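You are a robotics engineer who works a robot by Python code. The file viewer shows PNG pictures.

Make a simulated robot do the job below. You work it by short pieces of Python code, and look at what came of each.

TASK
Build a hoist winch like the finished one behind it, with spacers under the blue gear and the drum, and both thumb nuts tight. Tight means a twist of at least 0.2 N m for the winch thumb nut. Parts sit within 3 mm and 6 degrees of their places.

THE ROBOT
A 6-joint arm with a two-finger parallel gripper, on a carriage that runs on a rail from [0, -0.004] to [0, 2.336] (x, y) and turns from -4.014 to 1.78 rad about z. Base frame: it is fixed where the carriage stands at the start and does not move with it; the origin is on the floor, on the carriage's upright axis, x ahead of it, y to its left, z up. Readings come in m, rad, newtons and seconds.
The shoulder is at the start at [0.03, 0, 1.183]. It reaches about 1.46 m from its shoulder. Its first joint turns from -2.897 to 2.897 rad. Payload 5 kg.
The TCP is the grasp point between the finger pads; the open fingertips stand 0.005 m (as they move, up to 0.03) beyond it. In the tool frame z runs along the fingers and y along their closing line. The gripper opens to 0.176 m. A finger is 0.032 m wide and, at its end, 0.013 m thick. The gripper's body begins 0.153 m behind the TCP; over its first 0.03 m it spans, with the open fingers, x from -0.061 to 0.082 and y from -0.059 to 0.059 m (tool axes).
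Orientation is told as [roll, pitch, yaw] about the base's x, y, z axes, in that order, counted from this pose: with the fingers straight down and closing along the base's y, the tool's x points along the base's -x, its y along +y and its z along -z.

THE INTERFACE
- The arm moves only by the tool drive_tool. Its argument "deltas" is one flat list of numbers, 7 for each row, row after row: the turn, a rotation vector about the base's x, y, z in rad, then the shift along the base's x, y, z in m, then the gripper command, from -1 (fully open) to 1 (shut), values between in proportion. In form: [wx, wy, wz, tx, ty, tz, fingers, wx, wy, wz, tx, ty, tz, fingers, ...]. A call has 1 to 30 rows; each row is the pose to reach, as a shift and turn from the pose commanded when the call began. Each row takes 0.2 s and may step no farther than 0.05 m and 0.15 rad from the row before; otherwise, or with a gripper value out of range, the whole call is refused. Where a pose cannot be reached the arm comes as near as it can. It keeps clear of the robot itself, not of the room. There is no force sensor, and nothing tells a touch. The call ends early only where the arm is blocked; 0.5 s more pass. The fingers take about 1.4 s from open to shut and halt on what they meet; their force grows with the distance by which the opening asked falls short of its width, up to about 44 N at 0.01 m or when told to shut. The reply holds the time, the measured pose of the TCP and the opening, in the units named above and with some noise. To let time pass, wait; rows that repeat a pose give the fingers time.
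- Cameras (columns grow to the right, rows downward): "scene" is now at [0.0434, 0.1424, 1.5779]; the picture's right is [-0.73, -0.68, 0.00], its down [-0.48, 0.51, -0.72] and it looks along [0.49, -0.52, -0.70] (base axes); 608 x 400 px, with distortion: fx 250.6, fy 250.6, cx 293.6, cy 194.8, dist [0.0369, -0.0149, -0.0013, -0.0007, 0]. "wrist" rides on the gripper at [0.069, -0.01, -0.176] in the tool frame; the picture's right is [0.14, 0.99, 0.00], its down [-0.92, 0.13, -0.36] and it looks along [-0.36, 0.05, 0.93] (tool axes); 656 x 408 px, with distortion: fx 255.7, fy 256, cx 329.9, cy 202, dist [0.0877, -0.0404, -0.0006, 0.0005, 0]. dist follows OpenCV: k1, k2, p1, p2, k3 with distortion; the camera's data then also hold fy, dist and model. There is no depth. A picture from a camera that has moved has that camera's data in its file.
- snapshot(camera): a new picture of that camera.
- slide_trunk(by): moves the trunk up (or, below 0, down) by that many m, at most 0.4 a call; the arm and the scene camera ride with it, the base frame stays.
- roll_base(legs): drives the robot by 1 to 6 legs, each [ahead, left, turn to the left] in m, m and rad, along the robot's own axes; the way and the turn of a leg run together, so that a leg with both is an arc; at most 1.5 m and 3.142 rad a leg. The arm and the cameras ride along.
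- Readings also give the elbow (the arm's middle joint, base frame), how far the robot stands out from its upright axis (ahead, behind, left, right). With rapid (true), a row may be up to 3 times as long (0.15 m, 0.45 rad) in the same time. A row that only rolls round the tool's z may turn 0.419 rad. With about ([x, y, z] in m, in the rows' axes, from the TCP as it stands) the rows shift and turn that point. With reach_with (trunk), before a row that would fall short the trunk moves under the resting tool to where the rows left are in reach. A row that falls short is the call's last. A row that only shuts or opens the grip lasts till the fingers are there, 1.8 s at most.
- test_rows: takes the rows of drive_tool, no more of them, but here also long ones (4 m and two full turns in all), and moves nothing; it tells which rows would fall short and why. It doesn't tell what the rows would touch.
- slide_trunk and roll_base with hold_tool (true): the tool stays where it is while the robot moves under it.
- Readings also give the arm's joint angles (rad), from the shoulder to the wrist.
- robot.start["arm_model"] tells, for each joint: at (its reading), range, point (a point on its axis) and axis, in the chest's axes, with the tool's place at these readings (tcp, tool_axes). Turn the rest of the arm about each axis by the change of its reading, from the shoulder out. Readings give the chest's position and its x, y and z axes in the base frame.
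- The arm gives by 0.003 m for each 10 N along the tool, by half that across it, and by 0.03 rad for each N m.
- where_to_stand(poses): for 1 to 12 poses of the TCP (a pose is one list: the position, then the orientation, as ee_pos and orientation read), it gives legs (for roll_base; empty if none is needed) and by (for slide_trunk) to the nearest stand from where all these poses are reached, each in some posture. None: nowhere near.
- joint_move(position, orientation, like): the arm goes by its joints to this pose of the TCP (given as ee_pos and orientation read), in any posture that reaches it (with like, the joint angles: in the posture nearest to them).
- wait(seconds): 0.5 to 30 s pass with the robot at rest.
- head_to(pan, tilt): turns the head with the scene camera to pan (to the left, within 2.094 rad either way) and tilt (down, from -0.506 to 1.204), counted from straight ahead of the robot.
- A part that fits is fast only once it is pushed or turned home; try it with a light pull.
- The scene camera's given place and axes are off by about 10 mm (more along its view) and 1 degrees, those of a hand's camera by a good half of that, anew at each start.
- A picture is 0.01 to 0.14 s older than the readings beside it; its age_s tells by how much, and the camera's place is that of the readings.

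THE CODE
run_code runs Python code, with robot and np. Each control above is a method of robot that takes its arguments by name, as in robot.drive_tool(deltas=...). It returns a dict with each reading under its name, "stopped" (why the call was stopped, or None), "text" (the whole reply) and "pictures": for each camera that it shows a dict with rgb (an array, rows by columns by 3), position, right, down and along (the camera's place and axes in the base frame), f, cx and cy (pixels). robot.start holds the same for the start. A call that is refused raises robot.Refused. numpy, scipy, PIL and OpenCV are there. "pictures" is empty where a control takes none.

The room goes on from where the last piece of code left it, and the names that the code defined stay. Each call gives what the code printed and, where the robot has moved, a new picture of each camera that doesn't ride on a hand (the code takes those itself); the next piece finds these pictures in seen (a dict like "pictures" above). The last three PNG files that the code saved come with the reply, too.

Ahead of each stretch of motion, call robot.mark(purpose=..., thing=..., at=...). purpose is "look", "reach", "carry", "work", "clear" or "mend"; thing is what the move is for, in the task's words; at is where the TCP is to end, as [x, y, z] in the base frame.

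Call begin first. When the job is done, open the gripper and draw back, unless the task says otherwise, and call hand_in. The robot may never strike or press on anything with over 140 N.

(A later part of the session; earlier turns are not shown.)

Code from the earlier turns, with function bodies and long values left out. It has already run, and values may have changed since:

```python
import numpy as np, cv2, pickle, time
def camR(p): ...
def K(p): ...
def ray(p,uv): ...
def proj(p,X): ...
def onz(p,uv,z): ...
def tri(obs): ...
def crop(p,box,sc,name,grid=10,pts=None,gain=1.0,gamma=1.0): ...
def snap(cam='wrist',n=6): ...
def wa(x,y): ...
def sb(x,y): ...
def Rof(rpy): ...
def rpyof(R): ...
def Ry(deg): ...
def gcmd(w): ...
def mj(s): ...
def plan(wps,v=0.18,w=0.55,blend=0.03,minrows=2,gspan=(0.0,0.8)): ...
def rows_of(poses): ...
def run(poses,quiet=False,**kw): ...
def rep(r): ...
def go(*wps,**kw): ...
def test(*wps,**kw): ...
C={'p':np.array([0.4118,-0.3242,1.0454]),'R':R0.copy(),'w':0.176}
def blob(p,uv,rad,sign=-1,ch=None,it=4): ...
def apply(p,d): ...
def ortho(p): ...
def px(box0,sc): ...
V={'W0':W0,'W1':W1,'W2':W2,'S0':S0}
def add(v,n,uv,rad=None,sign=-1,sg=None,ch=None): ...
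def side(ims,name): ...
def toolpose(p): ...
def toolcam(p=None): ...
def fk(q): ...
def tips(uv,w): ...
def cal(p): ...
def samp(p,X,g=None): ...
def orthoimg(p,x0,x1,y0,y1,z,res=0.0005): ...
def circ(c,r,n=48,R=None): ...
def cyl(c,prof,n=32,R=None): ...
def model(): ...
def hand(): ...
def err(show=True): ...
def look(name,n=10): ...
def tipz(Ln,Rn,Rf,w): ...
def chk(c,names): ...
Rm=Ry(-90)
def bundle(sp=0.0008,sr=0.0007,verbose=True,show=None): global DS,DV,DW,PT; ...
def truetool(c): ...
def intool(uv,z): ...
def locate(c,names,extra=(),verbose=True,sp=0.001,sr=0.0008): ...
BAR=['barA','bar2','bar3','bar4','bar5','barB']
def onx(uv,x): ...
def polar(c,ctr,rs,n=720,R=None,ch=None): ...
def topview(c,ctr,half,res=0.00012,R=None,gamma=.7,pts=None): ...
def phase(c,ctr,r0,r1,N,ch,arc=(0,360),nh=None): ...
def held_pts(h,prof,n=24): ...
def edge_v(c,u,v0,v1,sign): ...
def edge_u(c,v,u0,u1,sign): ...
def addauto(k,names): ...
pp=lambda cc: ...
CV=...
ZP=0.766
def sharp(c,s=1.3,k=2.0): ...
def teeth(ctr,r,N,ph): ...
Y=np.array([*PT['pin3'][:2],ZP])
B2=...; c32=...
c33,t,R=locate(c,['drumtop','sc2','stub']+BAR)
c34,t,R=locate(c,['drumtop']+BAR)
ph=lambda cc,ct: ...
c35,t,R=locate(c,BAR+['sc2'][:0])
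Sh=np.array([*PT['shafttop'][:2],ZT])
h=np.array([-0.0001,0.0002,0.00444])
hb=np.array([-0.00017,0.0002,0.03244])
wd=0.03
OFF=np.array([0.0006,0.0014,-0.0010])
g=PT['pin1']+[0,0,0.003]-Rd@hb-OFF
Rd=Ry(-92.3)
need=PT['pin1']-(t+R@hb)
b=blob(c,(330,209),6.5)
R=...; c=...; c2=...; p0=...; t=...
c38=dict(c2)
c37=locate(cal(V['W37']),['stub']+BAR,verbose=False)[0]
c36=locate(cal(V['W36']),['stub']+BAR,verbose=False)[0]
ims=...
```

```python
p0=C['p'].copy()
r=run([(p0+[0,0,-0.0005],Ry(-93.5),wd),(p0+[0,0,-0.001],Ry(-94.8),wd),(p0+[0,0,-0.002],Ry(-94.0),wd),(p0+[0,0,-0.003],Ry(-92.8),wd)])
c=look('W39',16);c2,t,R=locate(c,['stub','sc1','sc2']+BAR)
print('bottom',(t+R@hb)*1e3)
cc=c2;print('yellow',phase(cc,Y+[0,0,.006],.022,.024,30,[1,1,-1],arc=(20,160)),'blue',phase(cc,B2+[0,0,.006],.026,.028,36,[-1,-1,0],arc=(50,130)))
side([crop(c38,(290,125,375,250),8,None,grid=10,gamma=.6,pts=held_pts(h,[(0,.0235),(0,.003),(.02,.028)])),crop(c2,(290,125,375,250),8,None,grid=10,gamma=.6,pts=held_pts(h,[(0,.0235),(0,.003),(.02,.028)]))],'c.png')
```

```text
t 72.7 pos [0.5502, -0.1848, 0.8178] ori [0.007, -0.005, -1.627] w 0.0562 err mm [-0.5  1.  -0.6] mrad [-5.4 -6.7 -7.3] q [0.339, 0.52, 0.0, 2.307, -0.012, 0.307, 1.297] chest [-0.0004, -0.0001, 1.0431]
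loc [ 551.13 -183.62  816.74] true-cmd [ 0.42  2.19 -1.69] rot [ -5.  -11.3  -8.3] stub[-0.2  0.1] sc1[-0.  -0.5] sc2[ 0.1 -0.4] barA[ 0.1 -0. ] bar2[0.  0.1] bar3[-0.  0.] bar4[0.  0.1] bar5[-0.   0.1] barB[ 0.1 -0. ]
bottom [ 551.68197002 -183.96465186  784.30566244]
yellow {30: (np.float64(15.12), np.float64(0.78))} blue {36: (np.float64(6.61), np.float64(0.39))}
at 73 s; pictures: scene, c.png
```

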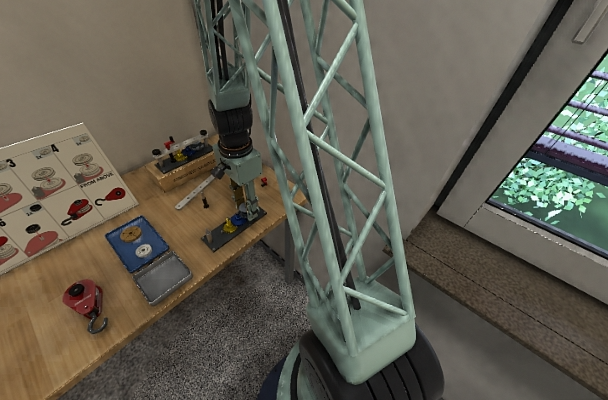

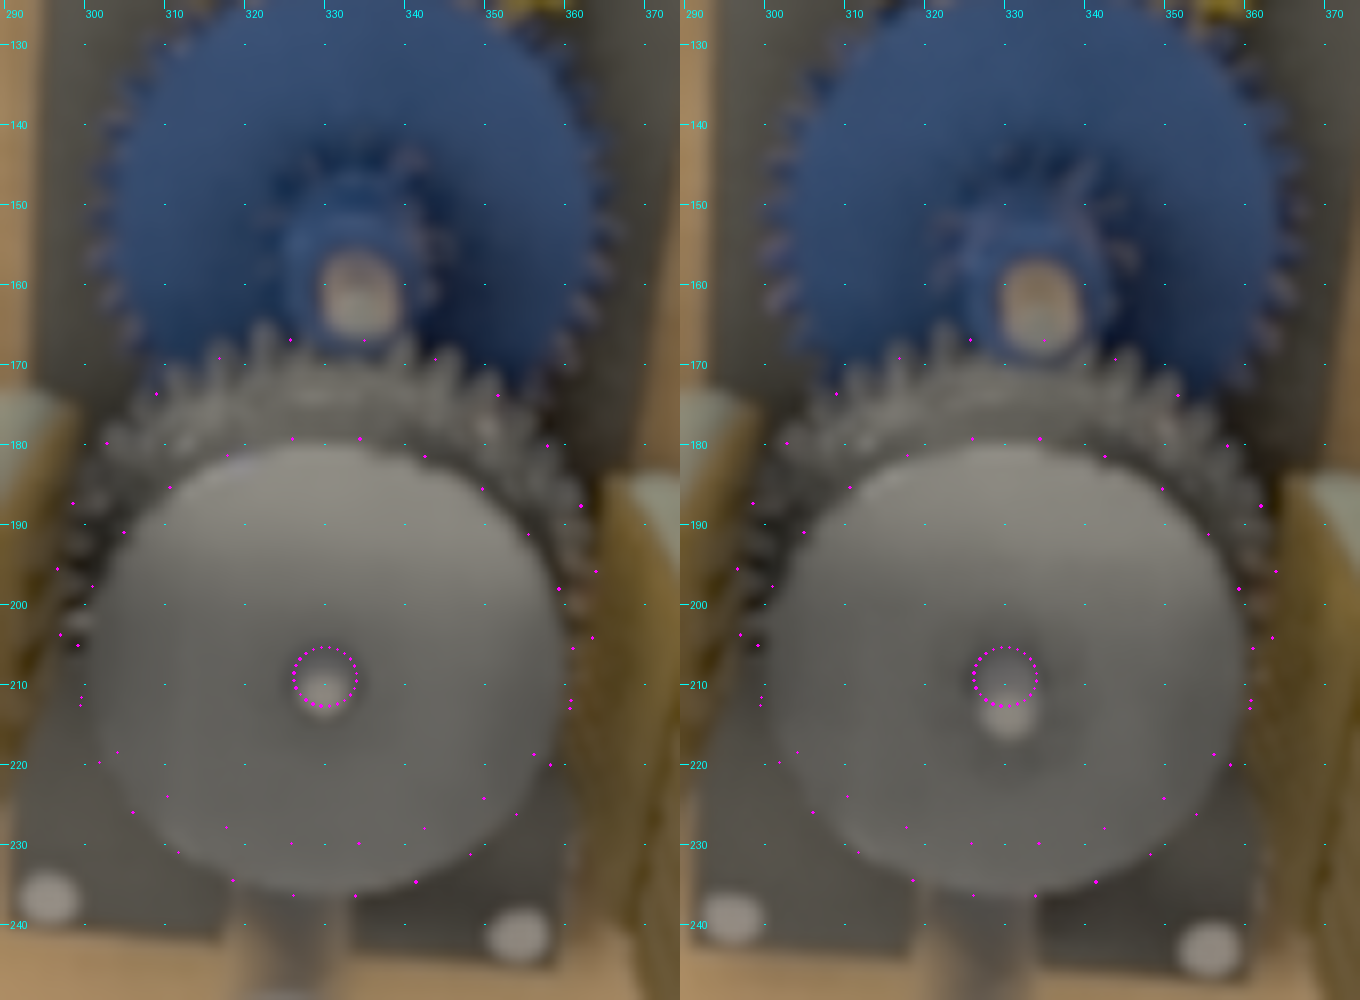

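```python
robot.mark(purpose='clear',thing='drum',at=[0.551,-0.186,0.875])
r=run([(C['p'].copy(),C['R'],0.078)])
c=look('W40',16);c2,t,R=locate(c,['stub','sc1','sc2']+BAR)
D2=np.array([*PT['pin1'][:2],ZP+.018])
crop(c2,(280,65,385,250),6,'c.png',grid=10,gamma=.6,pts=proj(c2,np.vstack([cyl(D2,[(.028,.023),(.008,.028)],24),cyl(B2,[(.008,.028),(.037,.0065)],24),cyl(Y,[(.008,.0235),(.046,.0065)],24)])))
cc=c2;print('yellow',phase(cc,Y+[0,0,.006],.022,.024,30,[1,1,-1],arc=(20,160)))
for cc in (c33,c34,c35): print(phase(cc,Sh+[0,0,.005],.0078,.0098,12,[-1,-1,-1],arc=(105,285)))
crop(CV['W11'],(385,160,455,230),12,'b.png',grid=10,gamma=.7,pts=proj(CV['W11'],cyl(Sh,[(0,.0105),(.008,.0105),(.046,.006),(.075,.004)],16)))
```

```text
t 73.3 pos [0.5494, -0.1838, 0.8171] ori [0.001, -0.001, -1.616] w 0.0783 err mm [-1.3  2.  -1.3] mrad [-1.  -1.   3.7] q [0.34, 0.522, 0.0, 2.306, -0.002, 0.312, 1.278] chest [-0.0002, 0.0, 1.0431]
loc [ 550.47 -182.76  816.11] true-cmd [-0.23  3.06 -2.32] rot [-0.2 -5.7  2. ] stub[0.  0.2] sc1[-0.3 -0.4] sc2[-0.1 -1.9] barA[0.3 0. ] bar2[0.2 0. ] bar3[-0.  0.] bar4[-0.   0.1] bar5[-0.1  0.1] barB[-0.1 -0. ]
yellow {30: (np.float64(15.48), np.float64(0.86))}
{12: (np.float64(22.12), np.float64(14.05))}
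{12: (np.float64(24.47), np.float64(14.37))}
{12: (np.float64(21.48), np.float64(14.87))}
at 73 s; pictures: scene, c.png, b.png
```

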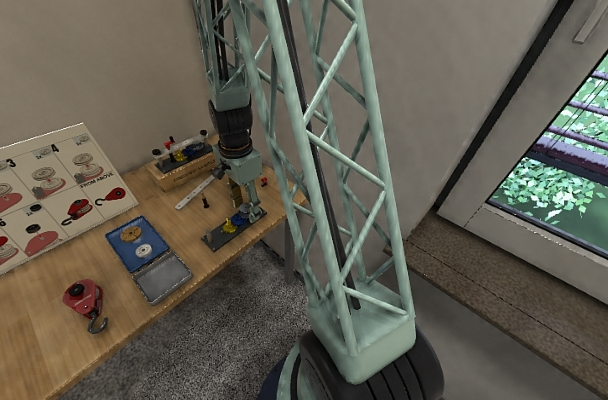

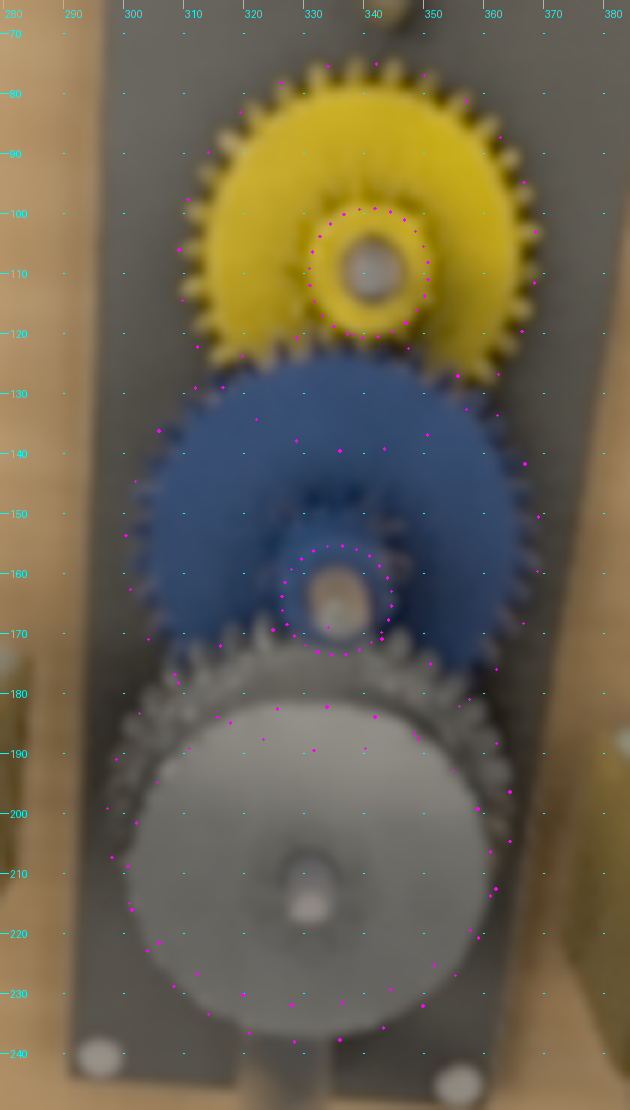

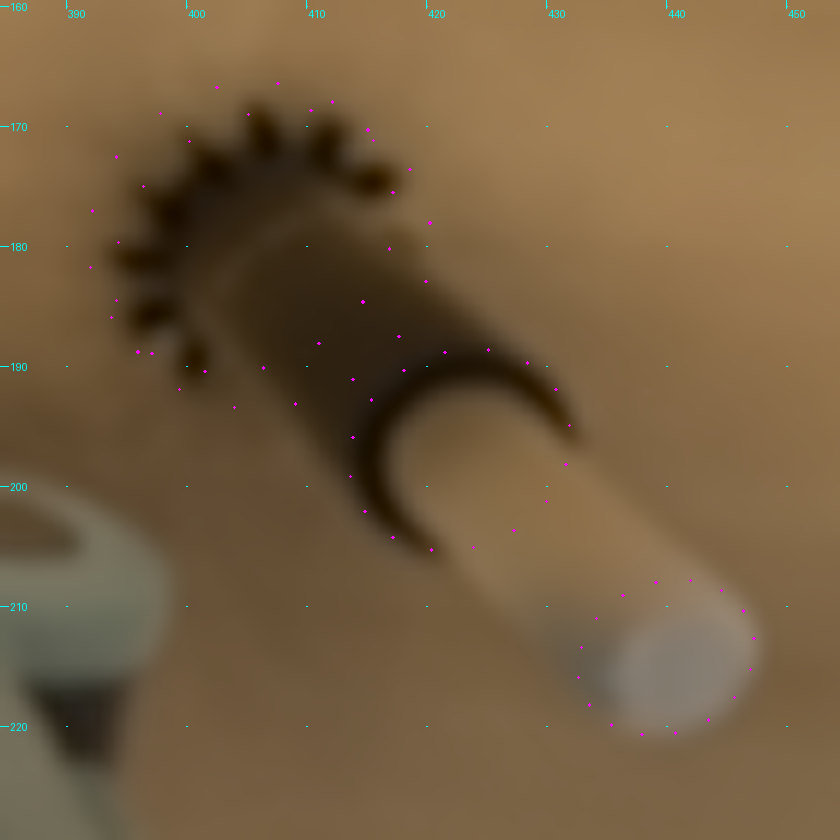

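```python
p0=C['p'].copy()
OFF=np.array([0.0008,0.0014,-0.0007])
g=np.array([*Sh[:2],0.872])-OFF
robot.mark(purpose='reach',thing='crank shaft',at=[g[0],g[1],0.812])
r=go(([p0[0],p0[1],0.862],C['R'],0.078,0.13),([p0[0]+0.02,p0[1]+0.008,0.882],Rm,0.07),([g[0]-0.012,g[1]-0.003,0.884],Rm,0.036),(g,Rm,0.036,0.07),v=0.17)
c=look('W41',16);c41,t,R=locate(c,['sc3','sc4','stub']+BAR)
crop(c,(0,0,656,408),2,'a.png',grid=50,pts=pp(c41))
crop(c,(300,145,360,210),14,'b.png',grid=10,gamma=.7,pts=proj(c41,cyl(Sh,[(.075,.004),(.008,.0105)],16)))
crop(c41,(150,110,260,280),7,'c.png',grid=10,gamma=.7,pts=proj(c41,np.vstack([cyl(D2,[(.028,.023),(.008,.028)],24),cyl(B2,[(.008,.028),(.037,.0065)],24),cyl(Y,[(.008,.0235),(.046,.0065)],24)])))
```

```text
t 76.0 pos [0.6953, -0.1138, 0.8725] ori [0.001, -0.003, -1.568] w 0.0361 err mm [-0.9  1.1 -0.2] mrad [-3.  -1.   2.8] q [0.168, 0.55, 0.0, 2.007, -0.005, 0.581, 1.407] chest [-0.0003, -0.0001, 1.0431]
skip barA
loc [ 696.6  -112.78  873.2 ] true-cmd [0.38 2.07 0.5 ] rot [-3.2 -0.7  0.3] sc3[-0.3 -0.6] sc4[0.3 0.4] stub[-0.   0.2] bar2[-2.2 -1.5] bar3[0.1 0. ] bar4[ 0.2 -0.1] bar5[0.  0.1] barB[0. 0.]
at 76 s; pictures: scene, a.png, b.png, c.png
```

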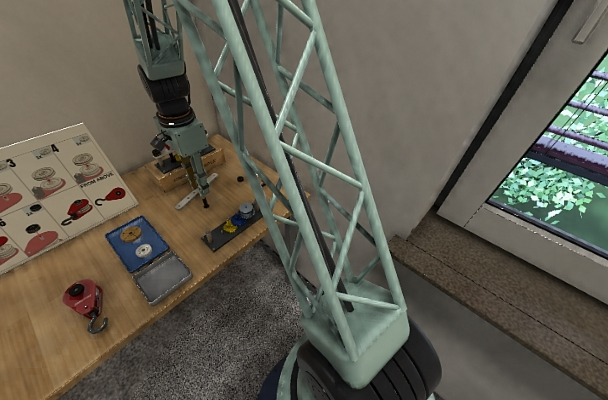

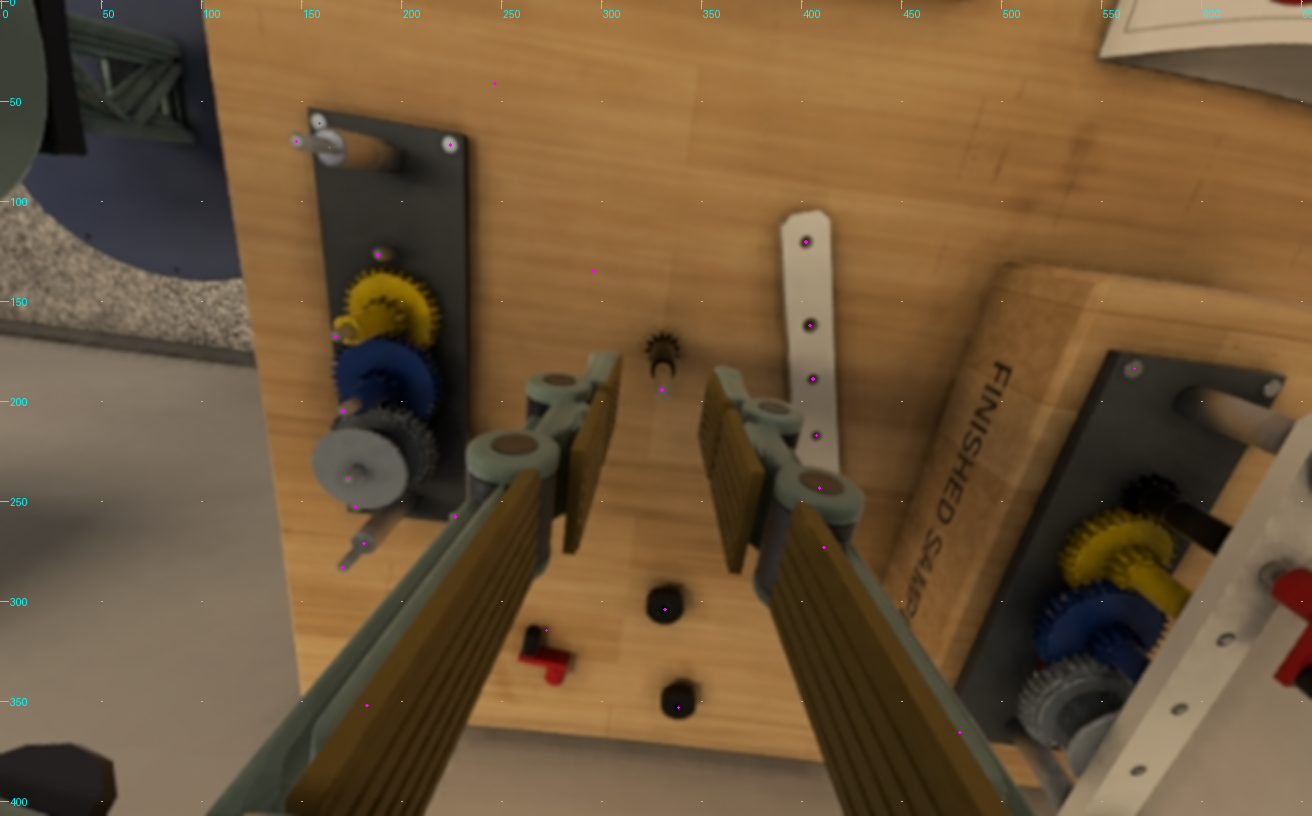

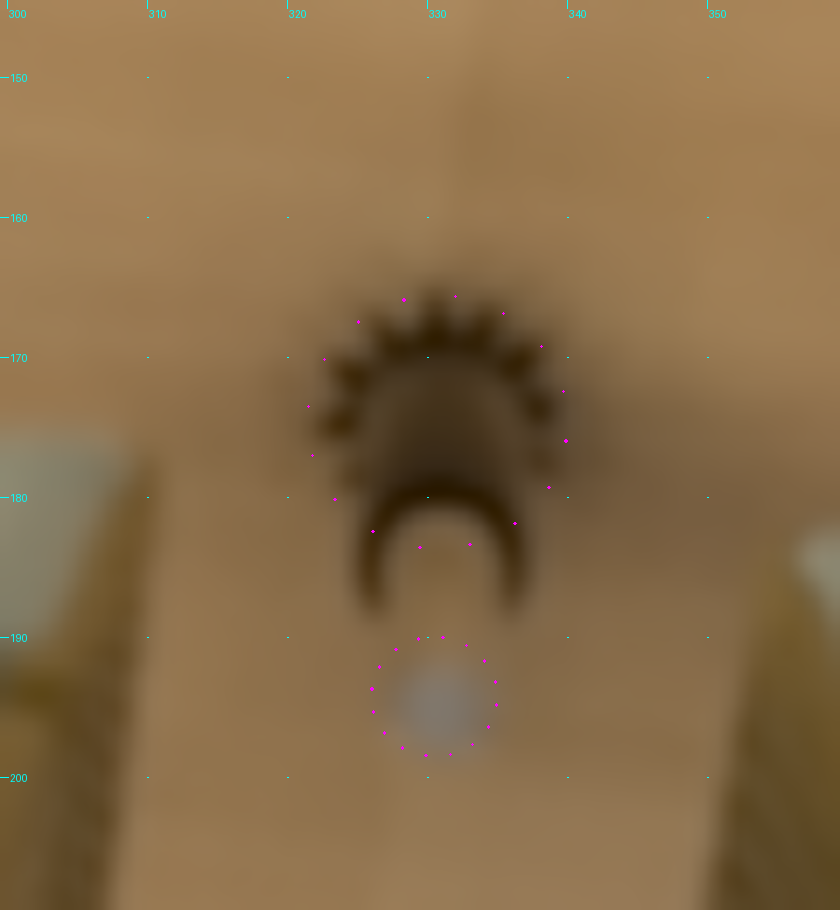

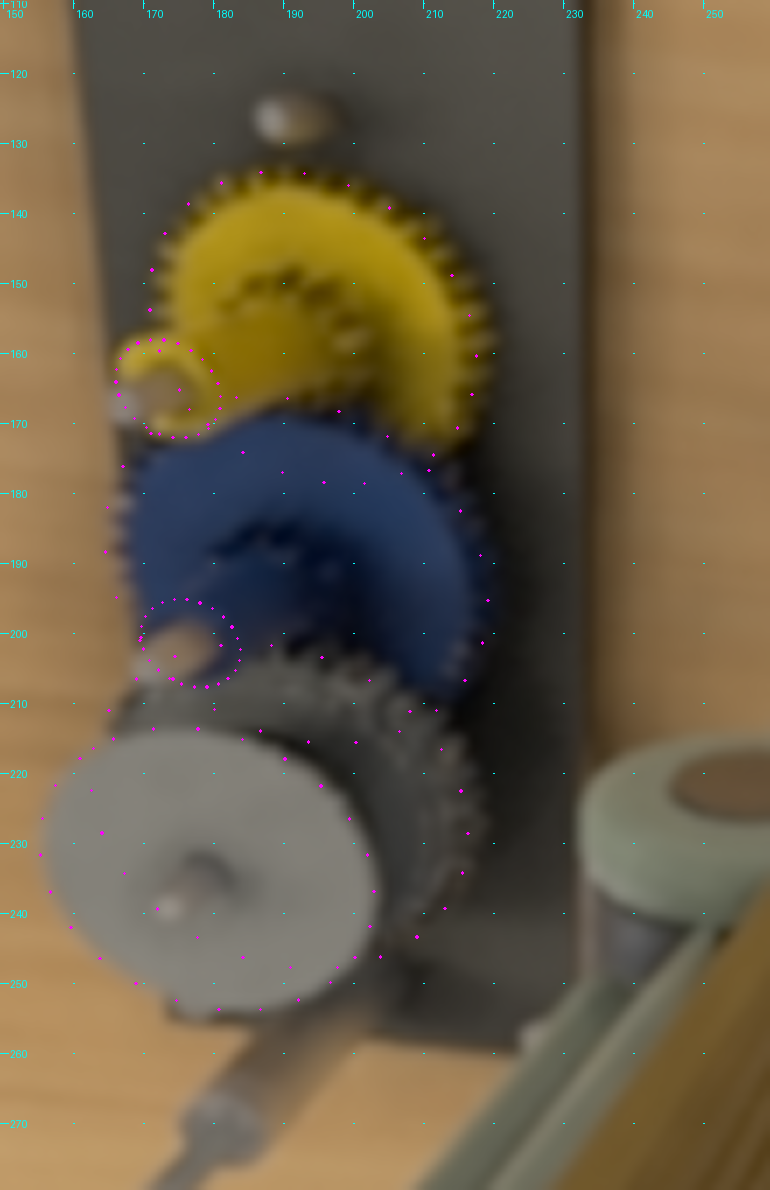

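```python
g=np.array([Sh[0]+0.0003,Sh[1],0.812])-[0.0007,0.0017,-0.0004]
r=go((g,Rm,0.032),v=0.08)
c=look('W42',16);c42,t,R=locate(c,['sc3','sc4','stub','barB','bar5','bar4'])
r=run([(C['p'].copy(),Rm,0.0)])
c=look('W43',16);c43,t,R=locate(c,['sc3','sc4','stub','barB','bar5','bar4'])
hb=R.T@(Sh-t);print(hb*1e3);hb[1]=-0.0001;ax=R.T@[0,0,1.];ax[1]=0
def shaft_pts(hb,ax): return proj(toolcam(),np.vstack([circ(hb+ax*z,r_,20) for z,r_ in((.006,.0102),(.046,.006),(.075,.004))]))
side([crop(c42,(300,165,360,235),12,None,grid=10,gamma=.6,pts=proj(c42,cyl(Sh,[(.075,.004),(.046,.006),(.006,.0102)],20))),crop(c43,(300,165,360,235),12,None,grid=10,gamma=.6,pts=shaft_pts(hb,ax))],'a.png')
print(phase(c42,Sh+[0,0,.005],.0078,.0098,12,[-1,-1,-1],arc=(15,165)),phase(c43,t+R@hb+[0,0,.005],.0078,.0098,12,[-1,-1,-1],arc=(60,120)))
```

```text
t 77.9 pos [0.6964, -0.114, 0.8118] ori [0.0, -0.001, -1.568] w 0.0333 err mm [-0.2  1.2 -0.6] mrad [-1.  -0.   2.8] q [0.169, 0.63, 0.0, 2.032, -0.005, 0.48, 1.405] chest [-0.0003, -0.0001, 1.0432]
loc [ 697.03 -113.56  812.18] true-cmd [ 0.41  1.6  -0.22] rot [-2.5  0.8  0. ] sc3[ 2.9 -1.2] sc4[-0.   0.3] stub[-0.5  0.1] barB[ 0.  -0.2] bar5[0. 0.] bar4[-0.1  0.1]
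t 78.6 pos [0.6964, -0.1139, 0.8118] ori [0.0, -0.003, -1.568] w 0.0129 err mm [-0.2  1.3 -0.6] mrad [-3.  -0.   2.8] q [0.169, 0.63, 0.0, 2.033, -0.005, 0.478, 1.407] chest [-0.0003, -0.0001, 1.0431]
skip sc3
loc [ 696.92 -113.44  812.21] true-cmd [ 0.3   1.71 -0.19] rot [-2.7  0.9  0.7] sc4[0.2 0.1] stub[-0.2 -0. ] barB[ 0.  -0.2] bar5[-0. -0.] bar4[-0.   0.1]
[ 0.13164724  0.1473589  54.20595123]
{12: (np.float64(9.35), np.float64(9.9))} {12: (np.float64(8.02), np.float64(12.0))}
at 79 s; pictures: scene, a.png
```

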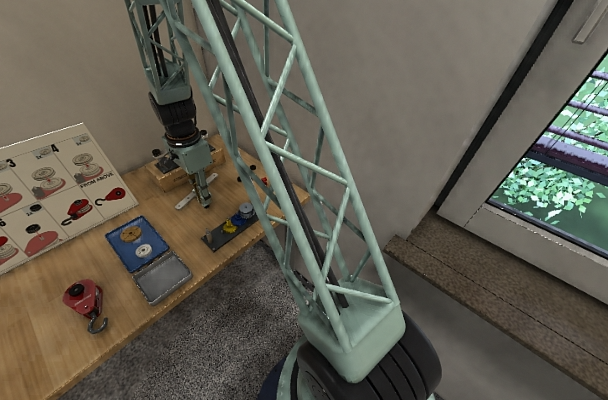

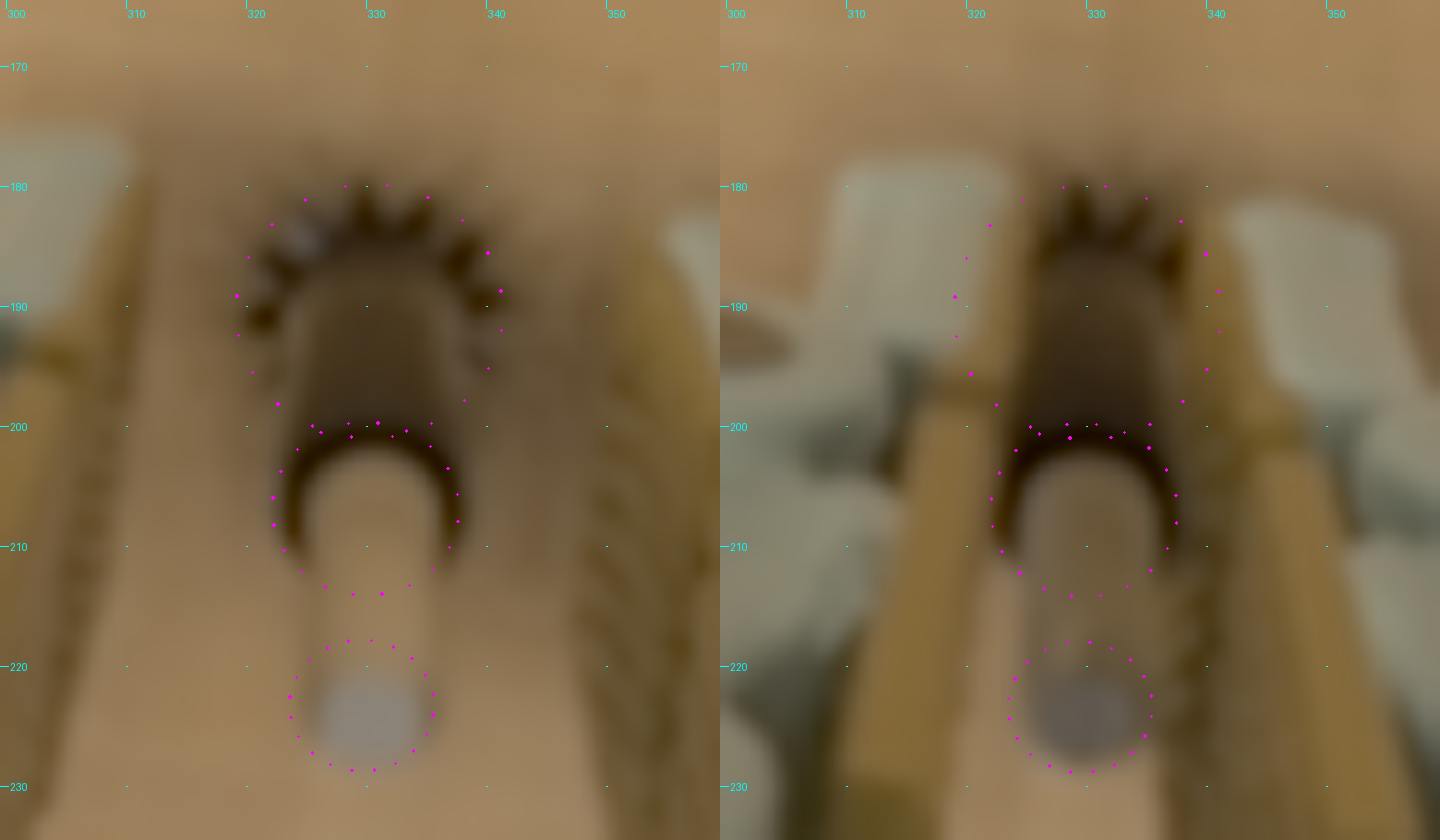

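```python
print(C['p'],C['w'],C['r']['time'],hb*1e3)
Rs=Ry(-74.8)
hb=np.array([0.00015,0.0,0.0542])
OFF=np.array([0.0006,0.0015,-0.0008])
g=PT['stub']+[0,0,0.003]-Rs@hb-OFF;print(g)
robot.mark(purpose='carry',thing='crank shaft',at=[g[0],g[1],0.821])
p0=C['p'].copy()
r=go(([p0[0]-0.002,p0[1]+0.001,0.845],Rm,0),([0.66,-0.098,0.864],Ry(-84),0),([g[0]+0.012,g[1],0.864],Rs,0),([g[0],g[1],0.856],Rs,0,0.08),(g,Rs,0,0.035),v=0.15)
c=look('W44',20);c2,t,R=locate(c,['sc3','sc4']+BAR)
print('need',(PT['stub']-(t+R@hb))*1e3)
crop(c,(0,0,656,408),2,'a.png',grid=50,pts=pp(c2))
crop(c,(295,150,370,250),10,'c.png',grid=10,gamma=.6,pts=shaft_pts(hb,ax))
print('yellow',phase(c2,Y+[0,0,.006],.022,.024,30,[1,1,-1],arc=(65,115)))
```

```text
[ 0.69661876 -0.11515667  0.8124    ] 0.0 78.6 [ 0.13164724 -0.1        54.20595123]
[ 0.5510847  -0.08285787  0.8396012 ]
t 81.5 pos [0.5518, -0.0836, 0.8387] ori [-0.003, -0.001, -1.31] w 0.0129 err mm [ 0.7 -0.7 -0.9] mrad [-1.7  2.6 -4.5] q [0.155, 0.469, 0.0, 2.346, -0.012, 0.326, 1.166] chest [-0.0003, -0.0001, 1.0431]
loc [551.72 -82.08 839.3 ] true-cmd [ 0.64  0.78 -0.31] rot [-4.3  0.3 -3.3] sc3[ 0.1 -0. ] sc4[-0.1 -0. ] barA[0. 0.] bar2[-0.   0.1] bar3[-0. -0.] bar4[0.1 0. ] bar5[ 0.  -0.1] barB[-0.  0.]
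need [-0.02366444  0.95287827 -3.49427321]
yellow {30: (np.float64(0.84), np.float64(3.84))}
at 81 s; pictures: scene, a.png, c.png
```

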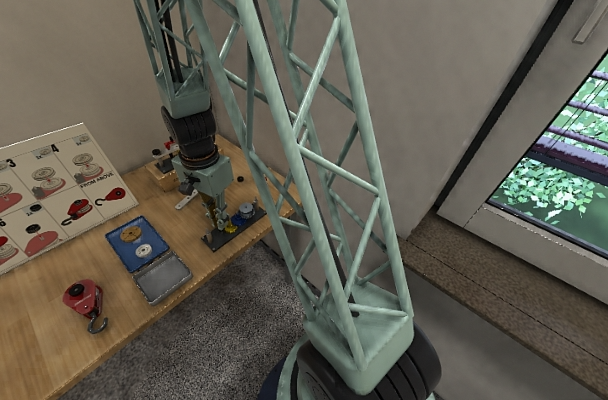

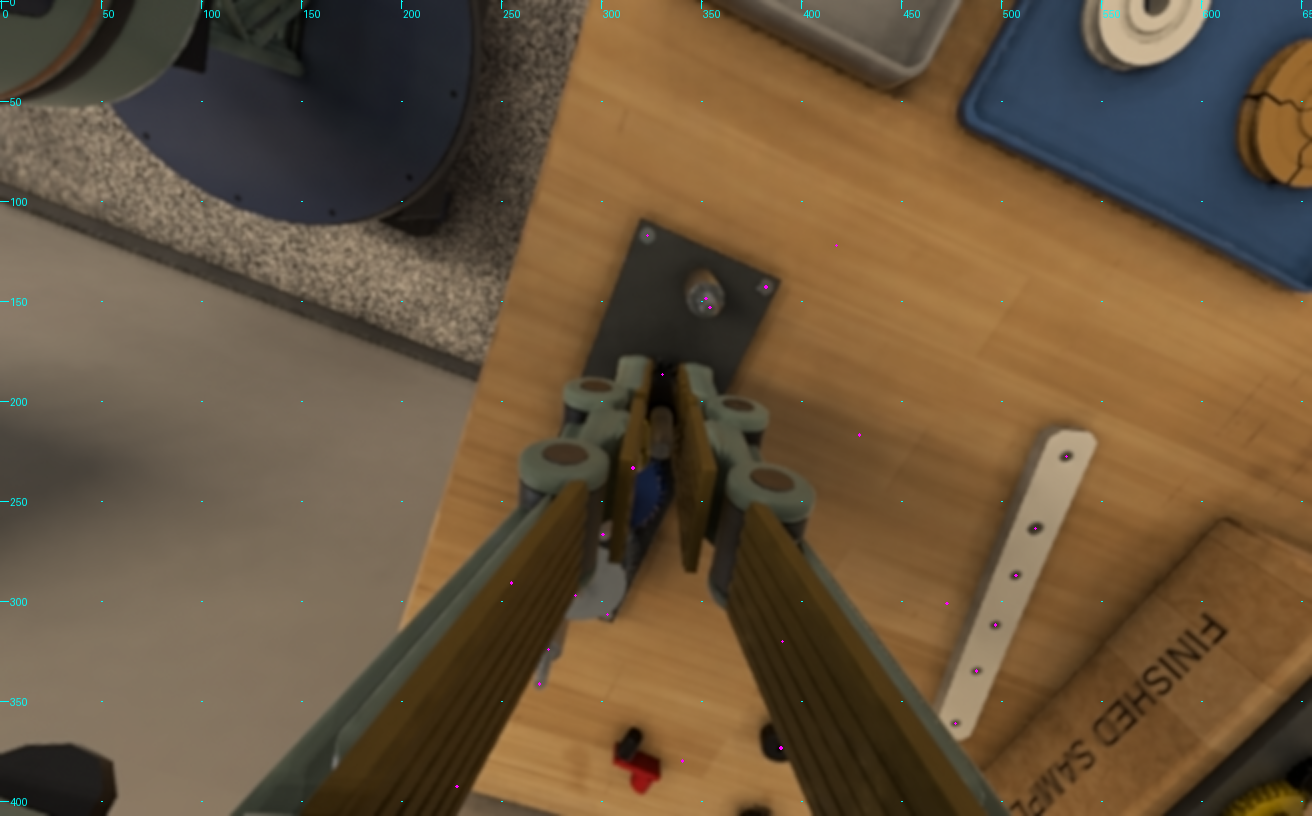

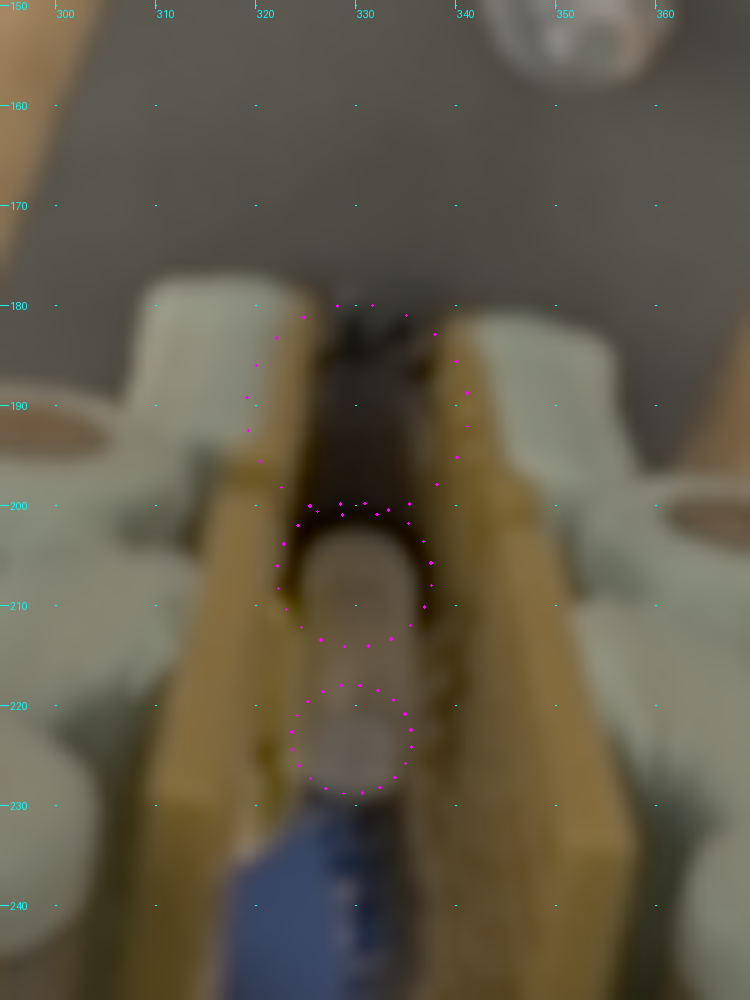

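```python
p0=C['p'].copy()
r=go((p0+[0.0,0.0006,-0.002],Rs,0,0.01),(p0+[0.0,0.0006,-0.009],Rs,0,0.018))
c=look('W45',16);c2,t,R=locate(c,['sc3','sc4']+BAR)
need=PT['stub']-(t+R@hb);print('need',need*1e3)
side([crop(cal(V['W44']),(295,160,370,240),9,None,grid=10,gamma=.6,pts=shaft_pts(hb,ax)),crop(c,(295,160,370,240),9,None,grid=10,gamma=.6,pts=shaft_pts(hb,ax))],'c.png')
```

```text
t 82.8 pos [0.5508, -0.0826, 0.8303] ori [-0.001, -0.001, -1.31] w 0.0129 err mm [-0.3 -0.3 -0.3] mrad [-1.2  0.7 -4.5] q [0.154, 0.482, 0.0, 2.349, -0.014, 0.309, 1.169] chest [-0.0004, -0.0001, 1.0431]
skip barA
loc [551.73 -80.89 831.04] true-cmd [0.65 1.36 0.44] rot [-4.1 -1.3 -4.2] sc3[-0.1  0.1] sc4[ 0.1 -0.1] bar2[ 0.1 -0.1] bar3[-0. -0.] bar4[0.1 0. ] bar5[-0.  0.] barB[-0.  0.]
need [-0.11760741 -0.23865111  4.76011781]
at 83 s; pictures: scene, c.png
```

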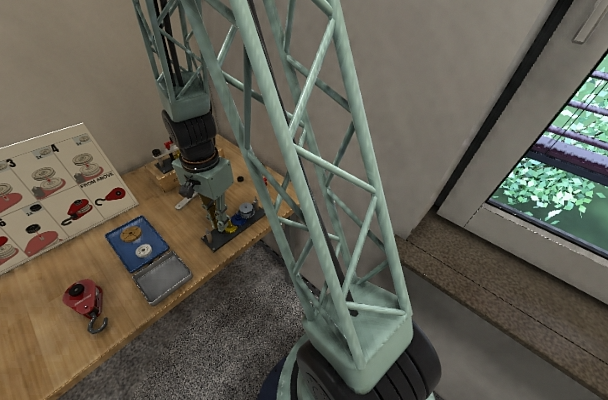

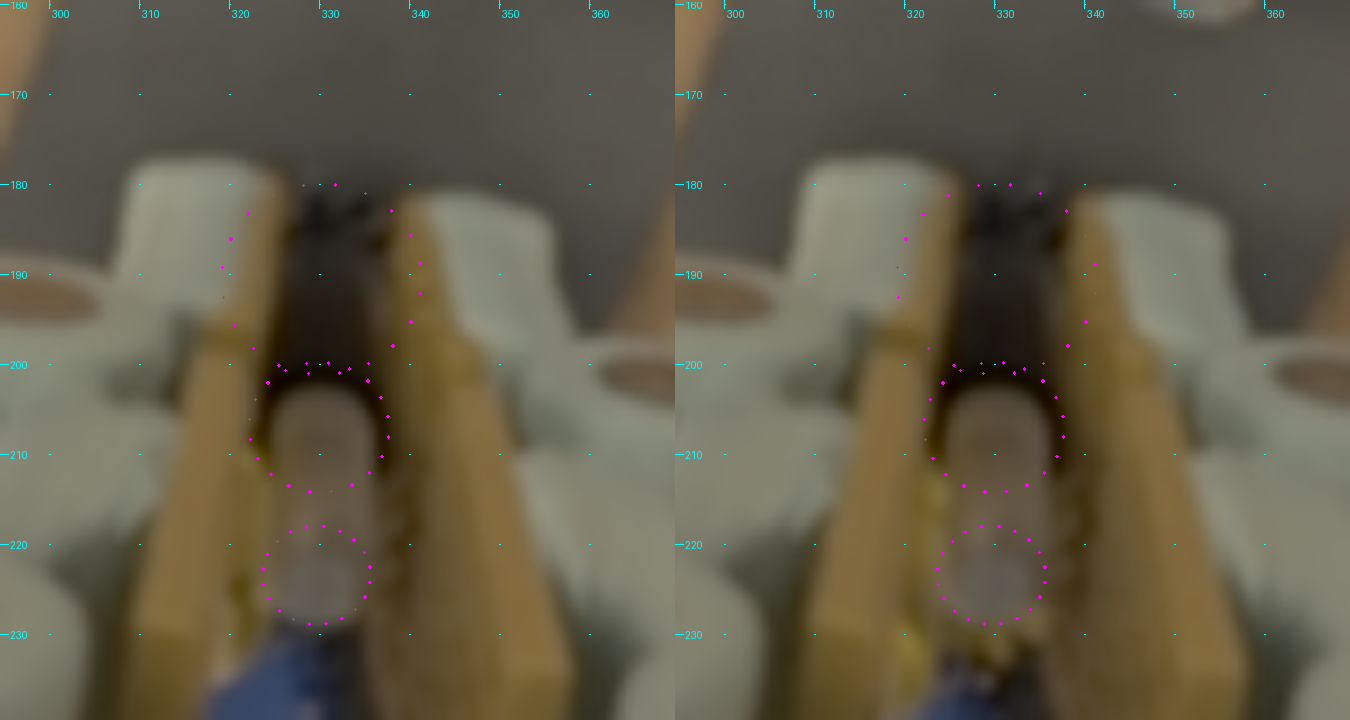

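```python
p0=C['p'].copy()
r=run([(p0+[0,0,-0.0015],Ry(-74.8),0),(p0+[0,0,-0.003],Ry(-72),0),(p0+[0,0,-0.004],Ry(-70.5),0),(p0+[0,0,-0.005],Ry(-74),0),(p0+[0,0,-0.006],Ry(-78),0),(p0+[0,0,-0.007],Ry(-77),0)])
c=look('W46',16);c2,t,R=locate(c,['sc3','sc4']+BAR[1:])
zb=(t+R@hb)[2];print('bottom',(t+R@hb)*1e3)
ims=[crop(c,(295,160,370,240),9,None,grid=10,gamma=.6,pts=shaft_pts(hb,ax))]
if zb<0.7708:
    r=go((C['p']+[0,0,0.7663-zb],C['R'],0,0.015))
    c=look('W47',16);c2,t,R=locate(c,['sc3','sc4']+BAR[1:])
    print('bottom',(t+R@hb)*1e3)
    ims.append(crop(c,(295,160,370,240),9,None,grid=10,gamma=.6,pts=shaft_pts(hb,ax)))
side(ims,'c.png')
```

```text
t 84.3 pos [0.5517, -0.0818, 0.8228] ori [-0.002, 0.0, -1.344] w 0.0129 err mm [ 0.6  0.5 -0.8] mrad [-0.4  1.9 -0.1] q [0.154, 0.496, 0.0, 2.351, -0.005, 0.297, 1.196] chest [-0.0004, -0.0002, 1.0431]
loc [551.68 -80.9  823.85] true-cmd [0.6  1.35 0.25] rot [-1.7  3.5  1. ] sc3[-0.1  0.2] sc4[ 0.  -0.1] bar2[0. 0.] bar3[0. 0.] bar4[ 0. -0.] bar5[-0. -0.] barB[ 0. -0.]
bottom [551.45653311 -80.8472376  769.64814099]
t 85.2 pos [0.5508, -0.082, 0.8201] ori [0.006, 0.001, -1.344] w 0.0129 err mm [-0.3  0.3 -0.2] mrad [ 2.3 -5.6 -0.1] q [0.157, 0.499, 0.0, 2.358, 0.01, 0.281, 1.176] chest [-0.0004, -0.0001, 1.0431]
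loc [551.61 -80.96 820.36] true-cmd [0.53 1.3  0.1 ] rot [ 2.2 -5.8  2. ] sc3[-0.   0.2] sc4[-0.  -0.1] bar2[-0.  0.] bar3[ 0.1 -0.1] bar4[ 0. -0.] bar5[-0.1  0. ] barB[ 0. -0.]
bottom [551.88994462 -80.69639646 766.15824302]
at 85 s; pictures: scene, c.png
```

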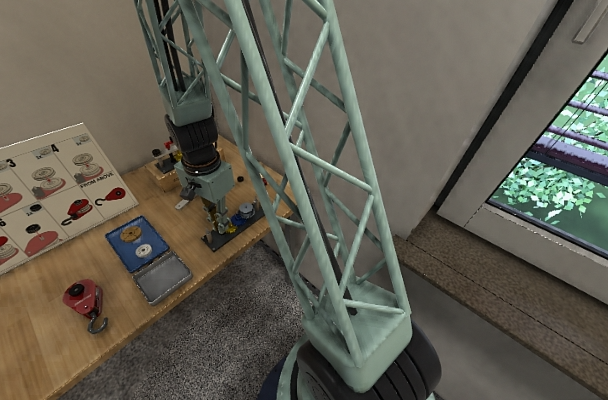

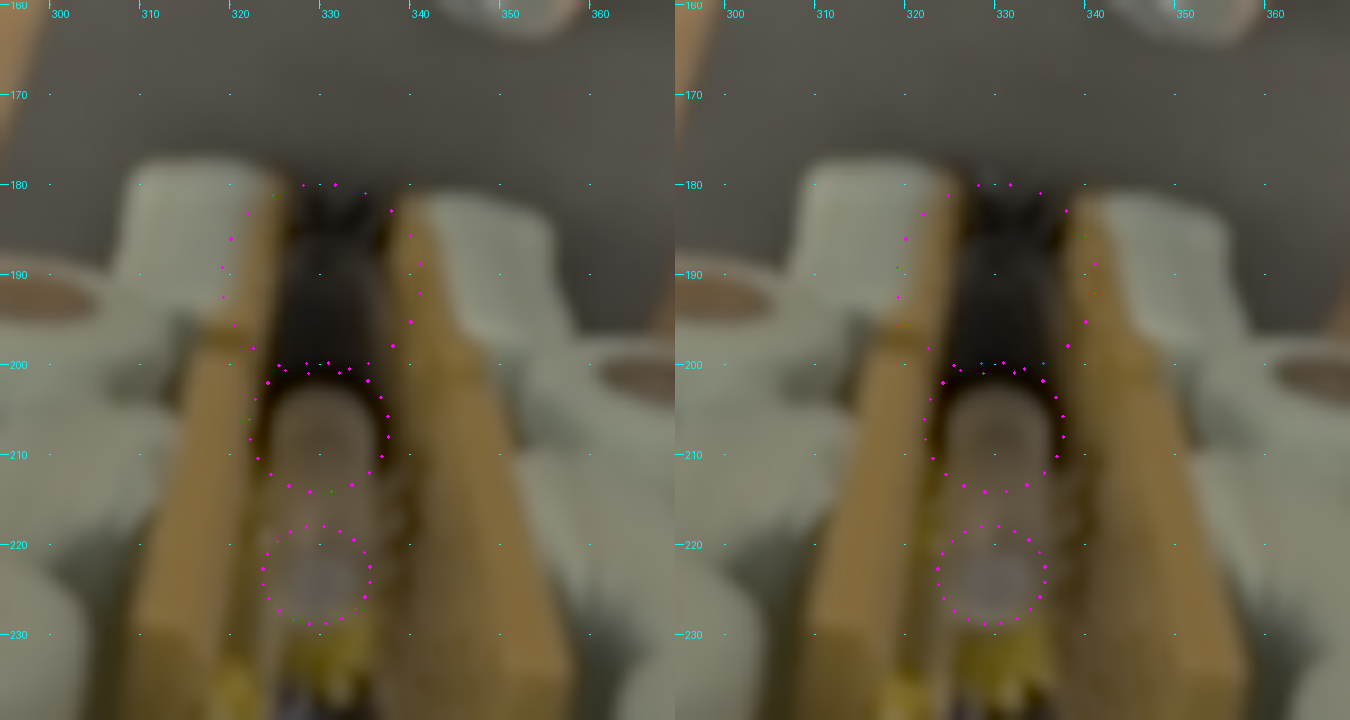

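```python
robot.mark(purpose='clear',thing='crank shaft',at=[0.551,-0.082,0.885])
r=run([(C['p'].copy(),C['R'],0.034)])
c=look('W48',16);c48,t,R=locate(c,['sc3','sc4']+BAR[1:])
S2_=np.array([*PT['stub'][:2],ZP])
crop(c48,(295,160,370,250),9,'b.png',grid=10,gamma=.6,pts=proj(c48,cyl(S2_,[(.075,.004),(.046,.006),(.006,.0102)],20)))
A_,B_=PT['barA'].copy(),PT['barB'].copy()
angbar=np.degrees(np.arctan2(*(B_-A_)[1::-1]));angbase=np.degrees(np.arctan2(*(PT['stud2']-PT['stud1'])[1::-1]));print(angbar,angbase)
Rg=Ry(angbar-180)
mid=(A_+B_)/2
p0=C['p'].copy();OFF=np.array([0.0006,0.0015,-0.0006])
g=np.array([mid[0],mid[1],0.815])-OFF
robot.mark(purpose='reach',thing='bar',at=[g[0],g[1],0.79])
r=go(([p0[0],p0[1],0.876],C['R'],0.034,0.13),([p0[0]+0.025,p0[1]-0.004,0.887],C['R'],0.038),([g[0]-0.05,g[1]+0.012,0.868],Rg,0.044),([g[0],g[1],0.838],Rg,0.044),(g,Rg,0.044,0.07),v=0.18)
c=look('W49',16);c49,t,R=locate(c,BAR+['ssc2'])
crop(c,(0,0,656,408),2,'a.png',grid=50,pts=pp(c49))
```

```text
t 86.0 pos [0.5508, -0.0819, 0.8201] ori [-0.001, -0.001, -1.345] w 0.0337 err mm [-0.3  0.4 -0.2] mrad [-1.2  0.8 -1.1] q [0.154, 0.501, 0.0, 2.353, -0.01, 0.288, 1.201] chest [-0.0003, -0.0001, 1.0431]
loc [551.61 -80.98 820.6 ] true-cmd [0.52 1.28 0.35] rot [-2.3  0.5  0.3] sc3[-0.   0.1] sc4[ 0. -0.] bar2[ 0. -0.] bar3[-0.1  0.1] bar4[-0. -0.] bar5[ 0. -0.] barB[ 0. -0.]
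106.91944199078688 89.95962596825888
t 89.1 pos [0.7898, -0.1395, 0.8142] ori [0.0, 0.003, -1.274] w 0.0444 err mm [-0.5  0.2 -1.4] mrad [2.9 0.9 1.5] q [0.182, 0.719, 0.0, 1.798, 0.003, 0.628, 1.091] chest [-0.0002, -0.0001, 1.0431]
loc [ 789.77 -138.51  814.99] true-cmd [-0.49  1.24 -0.61] rot [2.3 2.2 1.9] barA[ 0.1 -0.1] bar2[-0.1 -0.1] bar3[-0.2  0.1] bar4[-0.   0.2] bar5[0.1 0.2] barB[0. 0.] ssc2[ 0.1 -0.2]
at 89 s; pictures: scene, b.png, a.png
```

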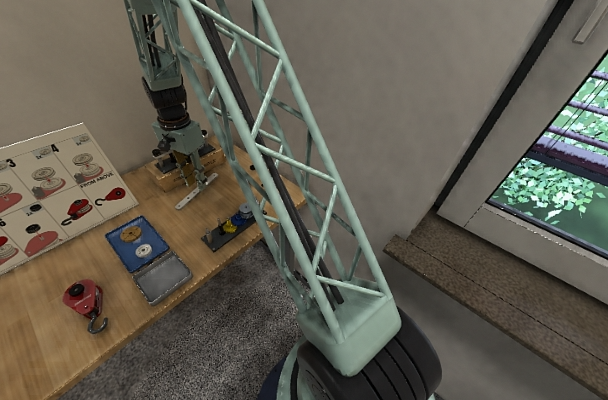

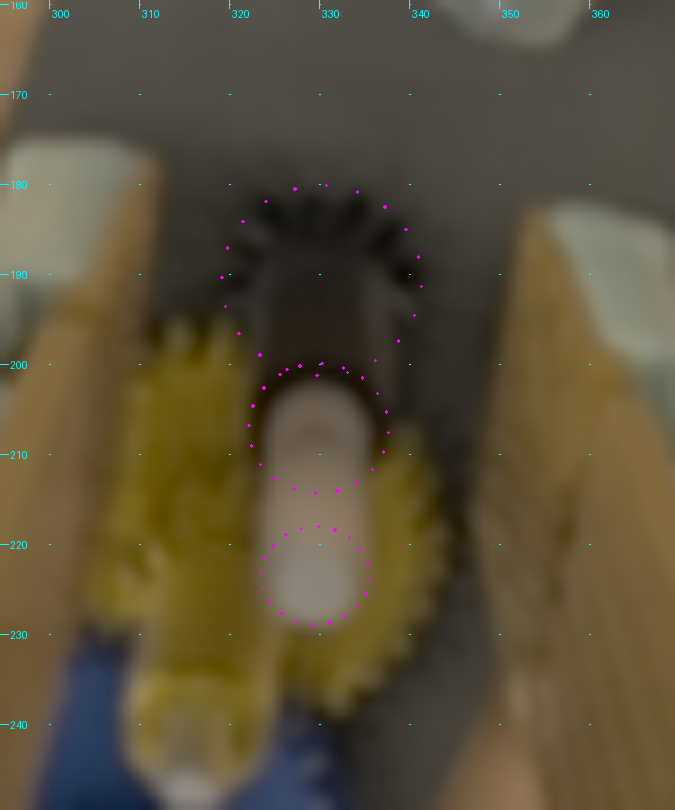

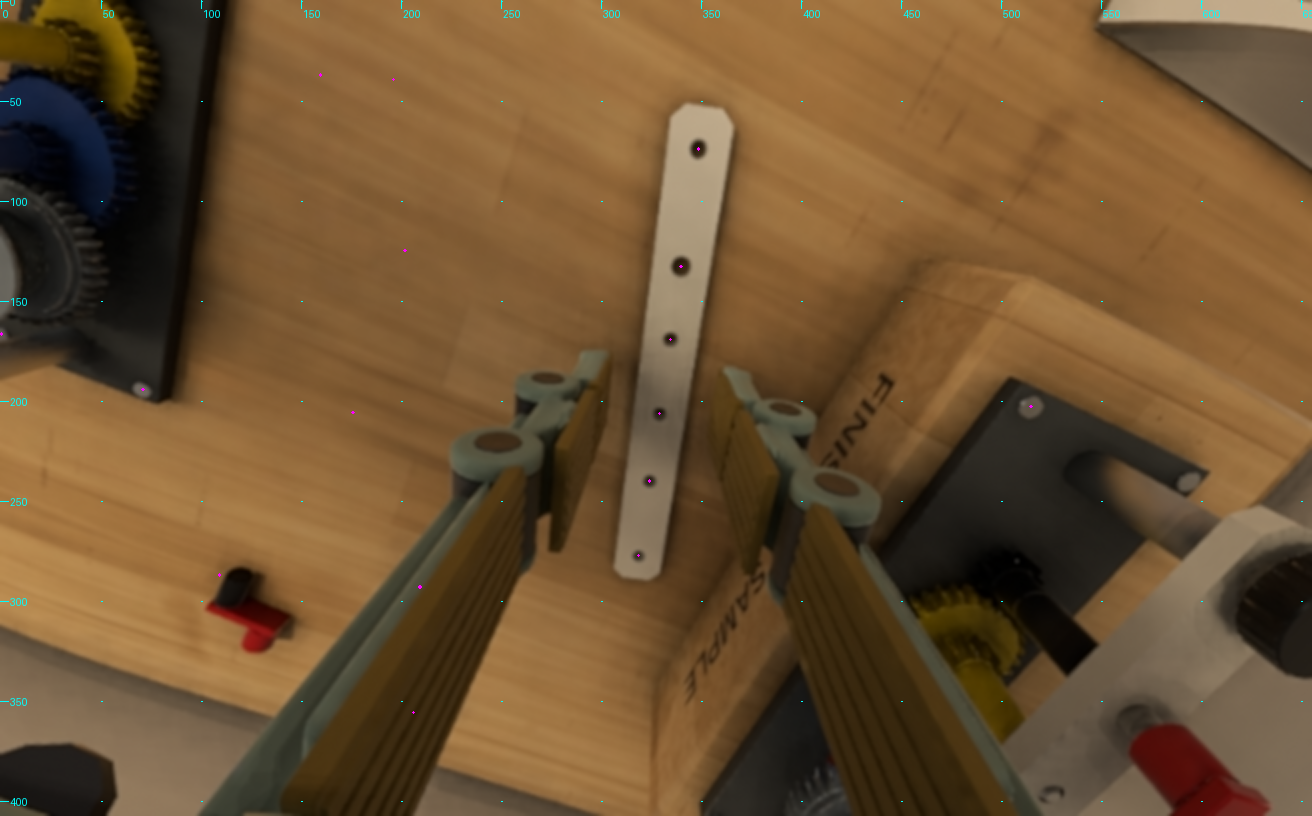

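```python
g=np.array([mid[0],mid[1],0.7897])-[0.0001,0.0014,-0.0006]
r=go((g,Rg,0.040),v=0.06)
c=look('W50',12);c50,t,R=locate(c,BAR+['ssc2','sc2'])
r=run([(C['p'].copy(),Rg,0.0)])
c=look('W51',16);c51,t,R=locate(c,['barB','bar5','bar4','bar3','bar2','ssc2','sc2'])
HB={n:R.T@(PT[n]-t) for n in BAR}
for n in BAR: print(n,(HB[n]*1e3).round(2))
crop(c,(0,0,656,408),2,'a.png',grid=50,pts=pp(c51))
crop(c49,(490,240,656,408),7,'b.png',grid=10,gamma=.7)
```

```text
t 90.5 pos [0.7906, -0.1397, 0.7901] ori [0.0, 0.001, -1.274] w 0.0398 err mm [-0.2 -0.1 -0.2] mrad [1.  0.3 1.5] q [0.182, 0.747, 0.0, 1.805, 0.002, 0.592, 1.091] chest [-0.0004, -0.0001, 1.0432]
skip sc2
loc [ 790.79 -137.78  790.84] true-cmd [0.03 1.86 0.54] rot [1.4 2.4 1.1] barA[ 0.  -0.2] bar2[-0.1  0. ] bar3[-0.2  0.2] bar4[0.  0.1] bar5[0.1 0.2] barB[-0.1  0. ] ssc2[ 0.1 -0.3]
t 91.2 pos [0.7906, -0.1397, 0.7899] ori [0.0, 0.001, -1.274] w 0.0235 err mm [-0.2 -0.1 -0.4] mrad [1.  0.3 1.5] q [0.182, 0.747, 0.0, 1.805, 0.002, 0.592, 1.093] chest [-0.0003, -0.0001, 1.0431]
skip sc2
loc [ 790.69 -137.76  790.83] true-cmd [-0.06  1.88  0.53] rot [0.9 2.2 0.8] barB[-0.  0.] bar5[0.1 0.1] bar4[0.1 0.1] bar3[-0.2  0.5] bar2[-0.1 -0.2] ssc2[ 0.1 -0.5]
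barA [-9.649e+01 -2.000e-02  2.471e+01]
bar2 [-51.99  -0.07  24.73]
bar3 [-16.01  -0.05  24.81]
bar4 [19.92  0.09 24.92]
bar5 [51.42  0.11 25.04]
barB [95.39  0.14 25.02]
at 91 s; pictures: scene, a.png, b.png
```

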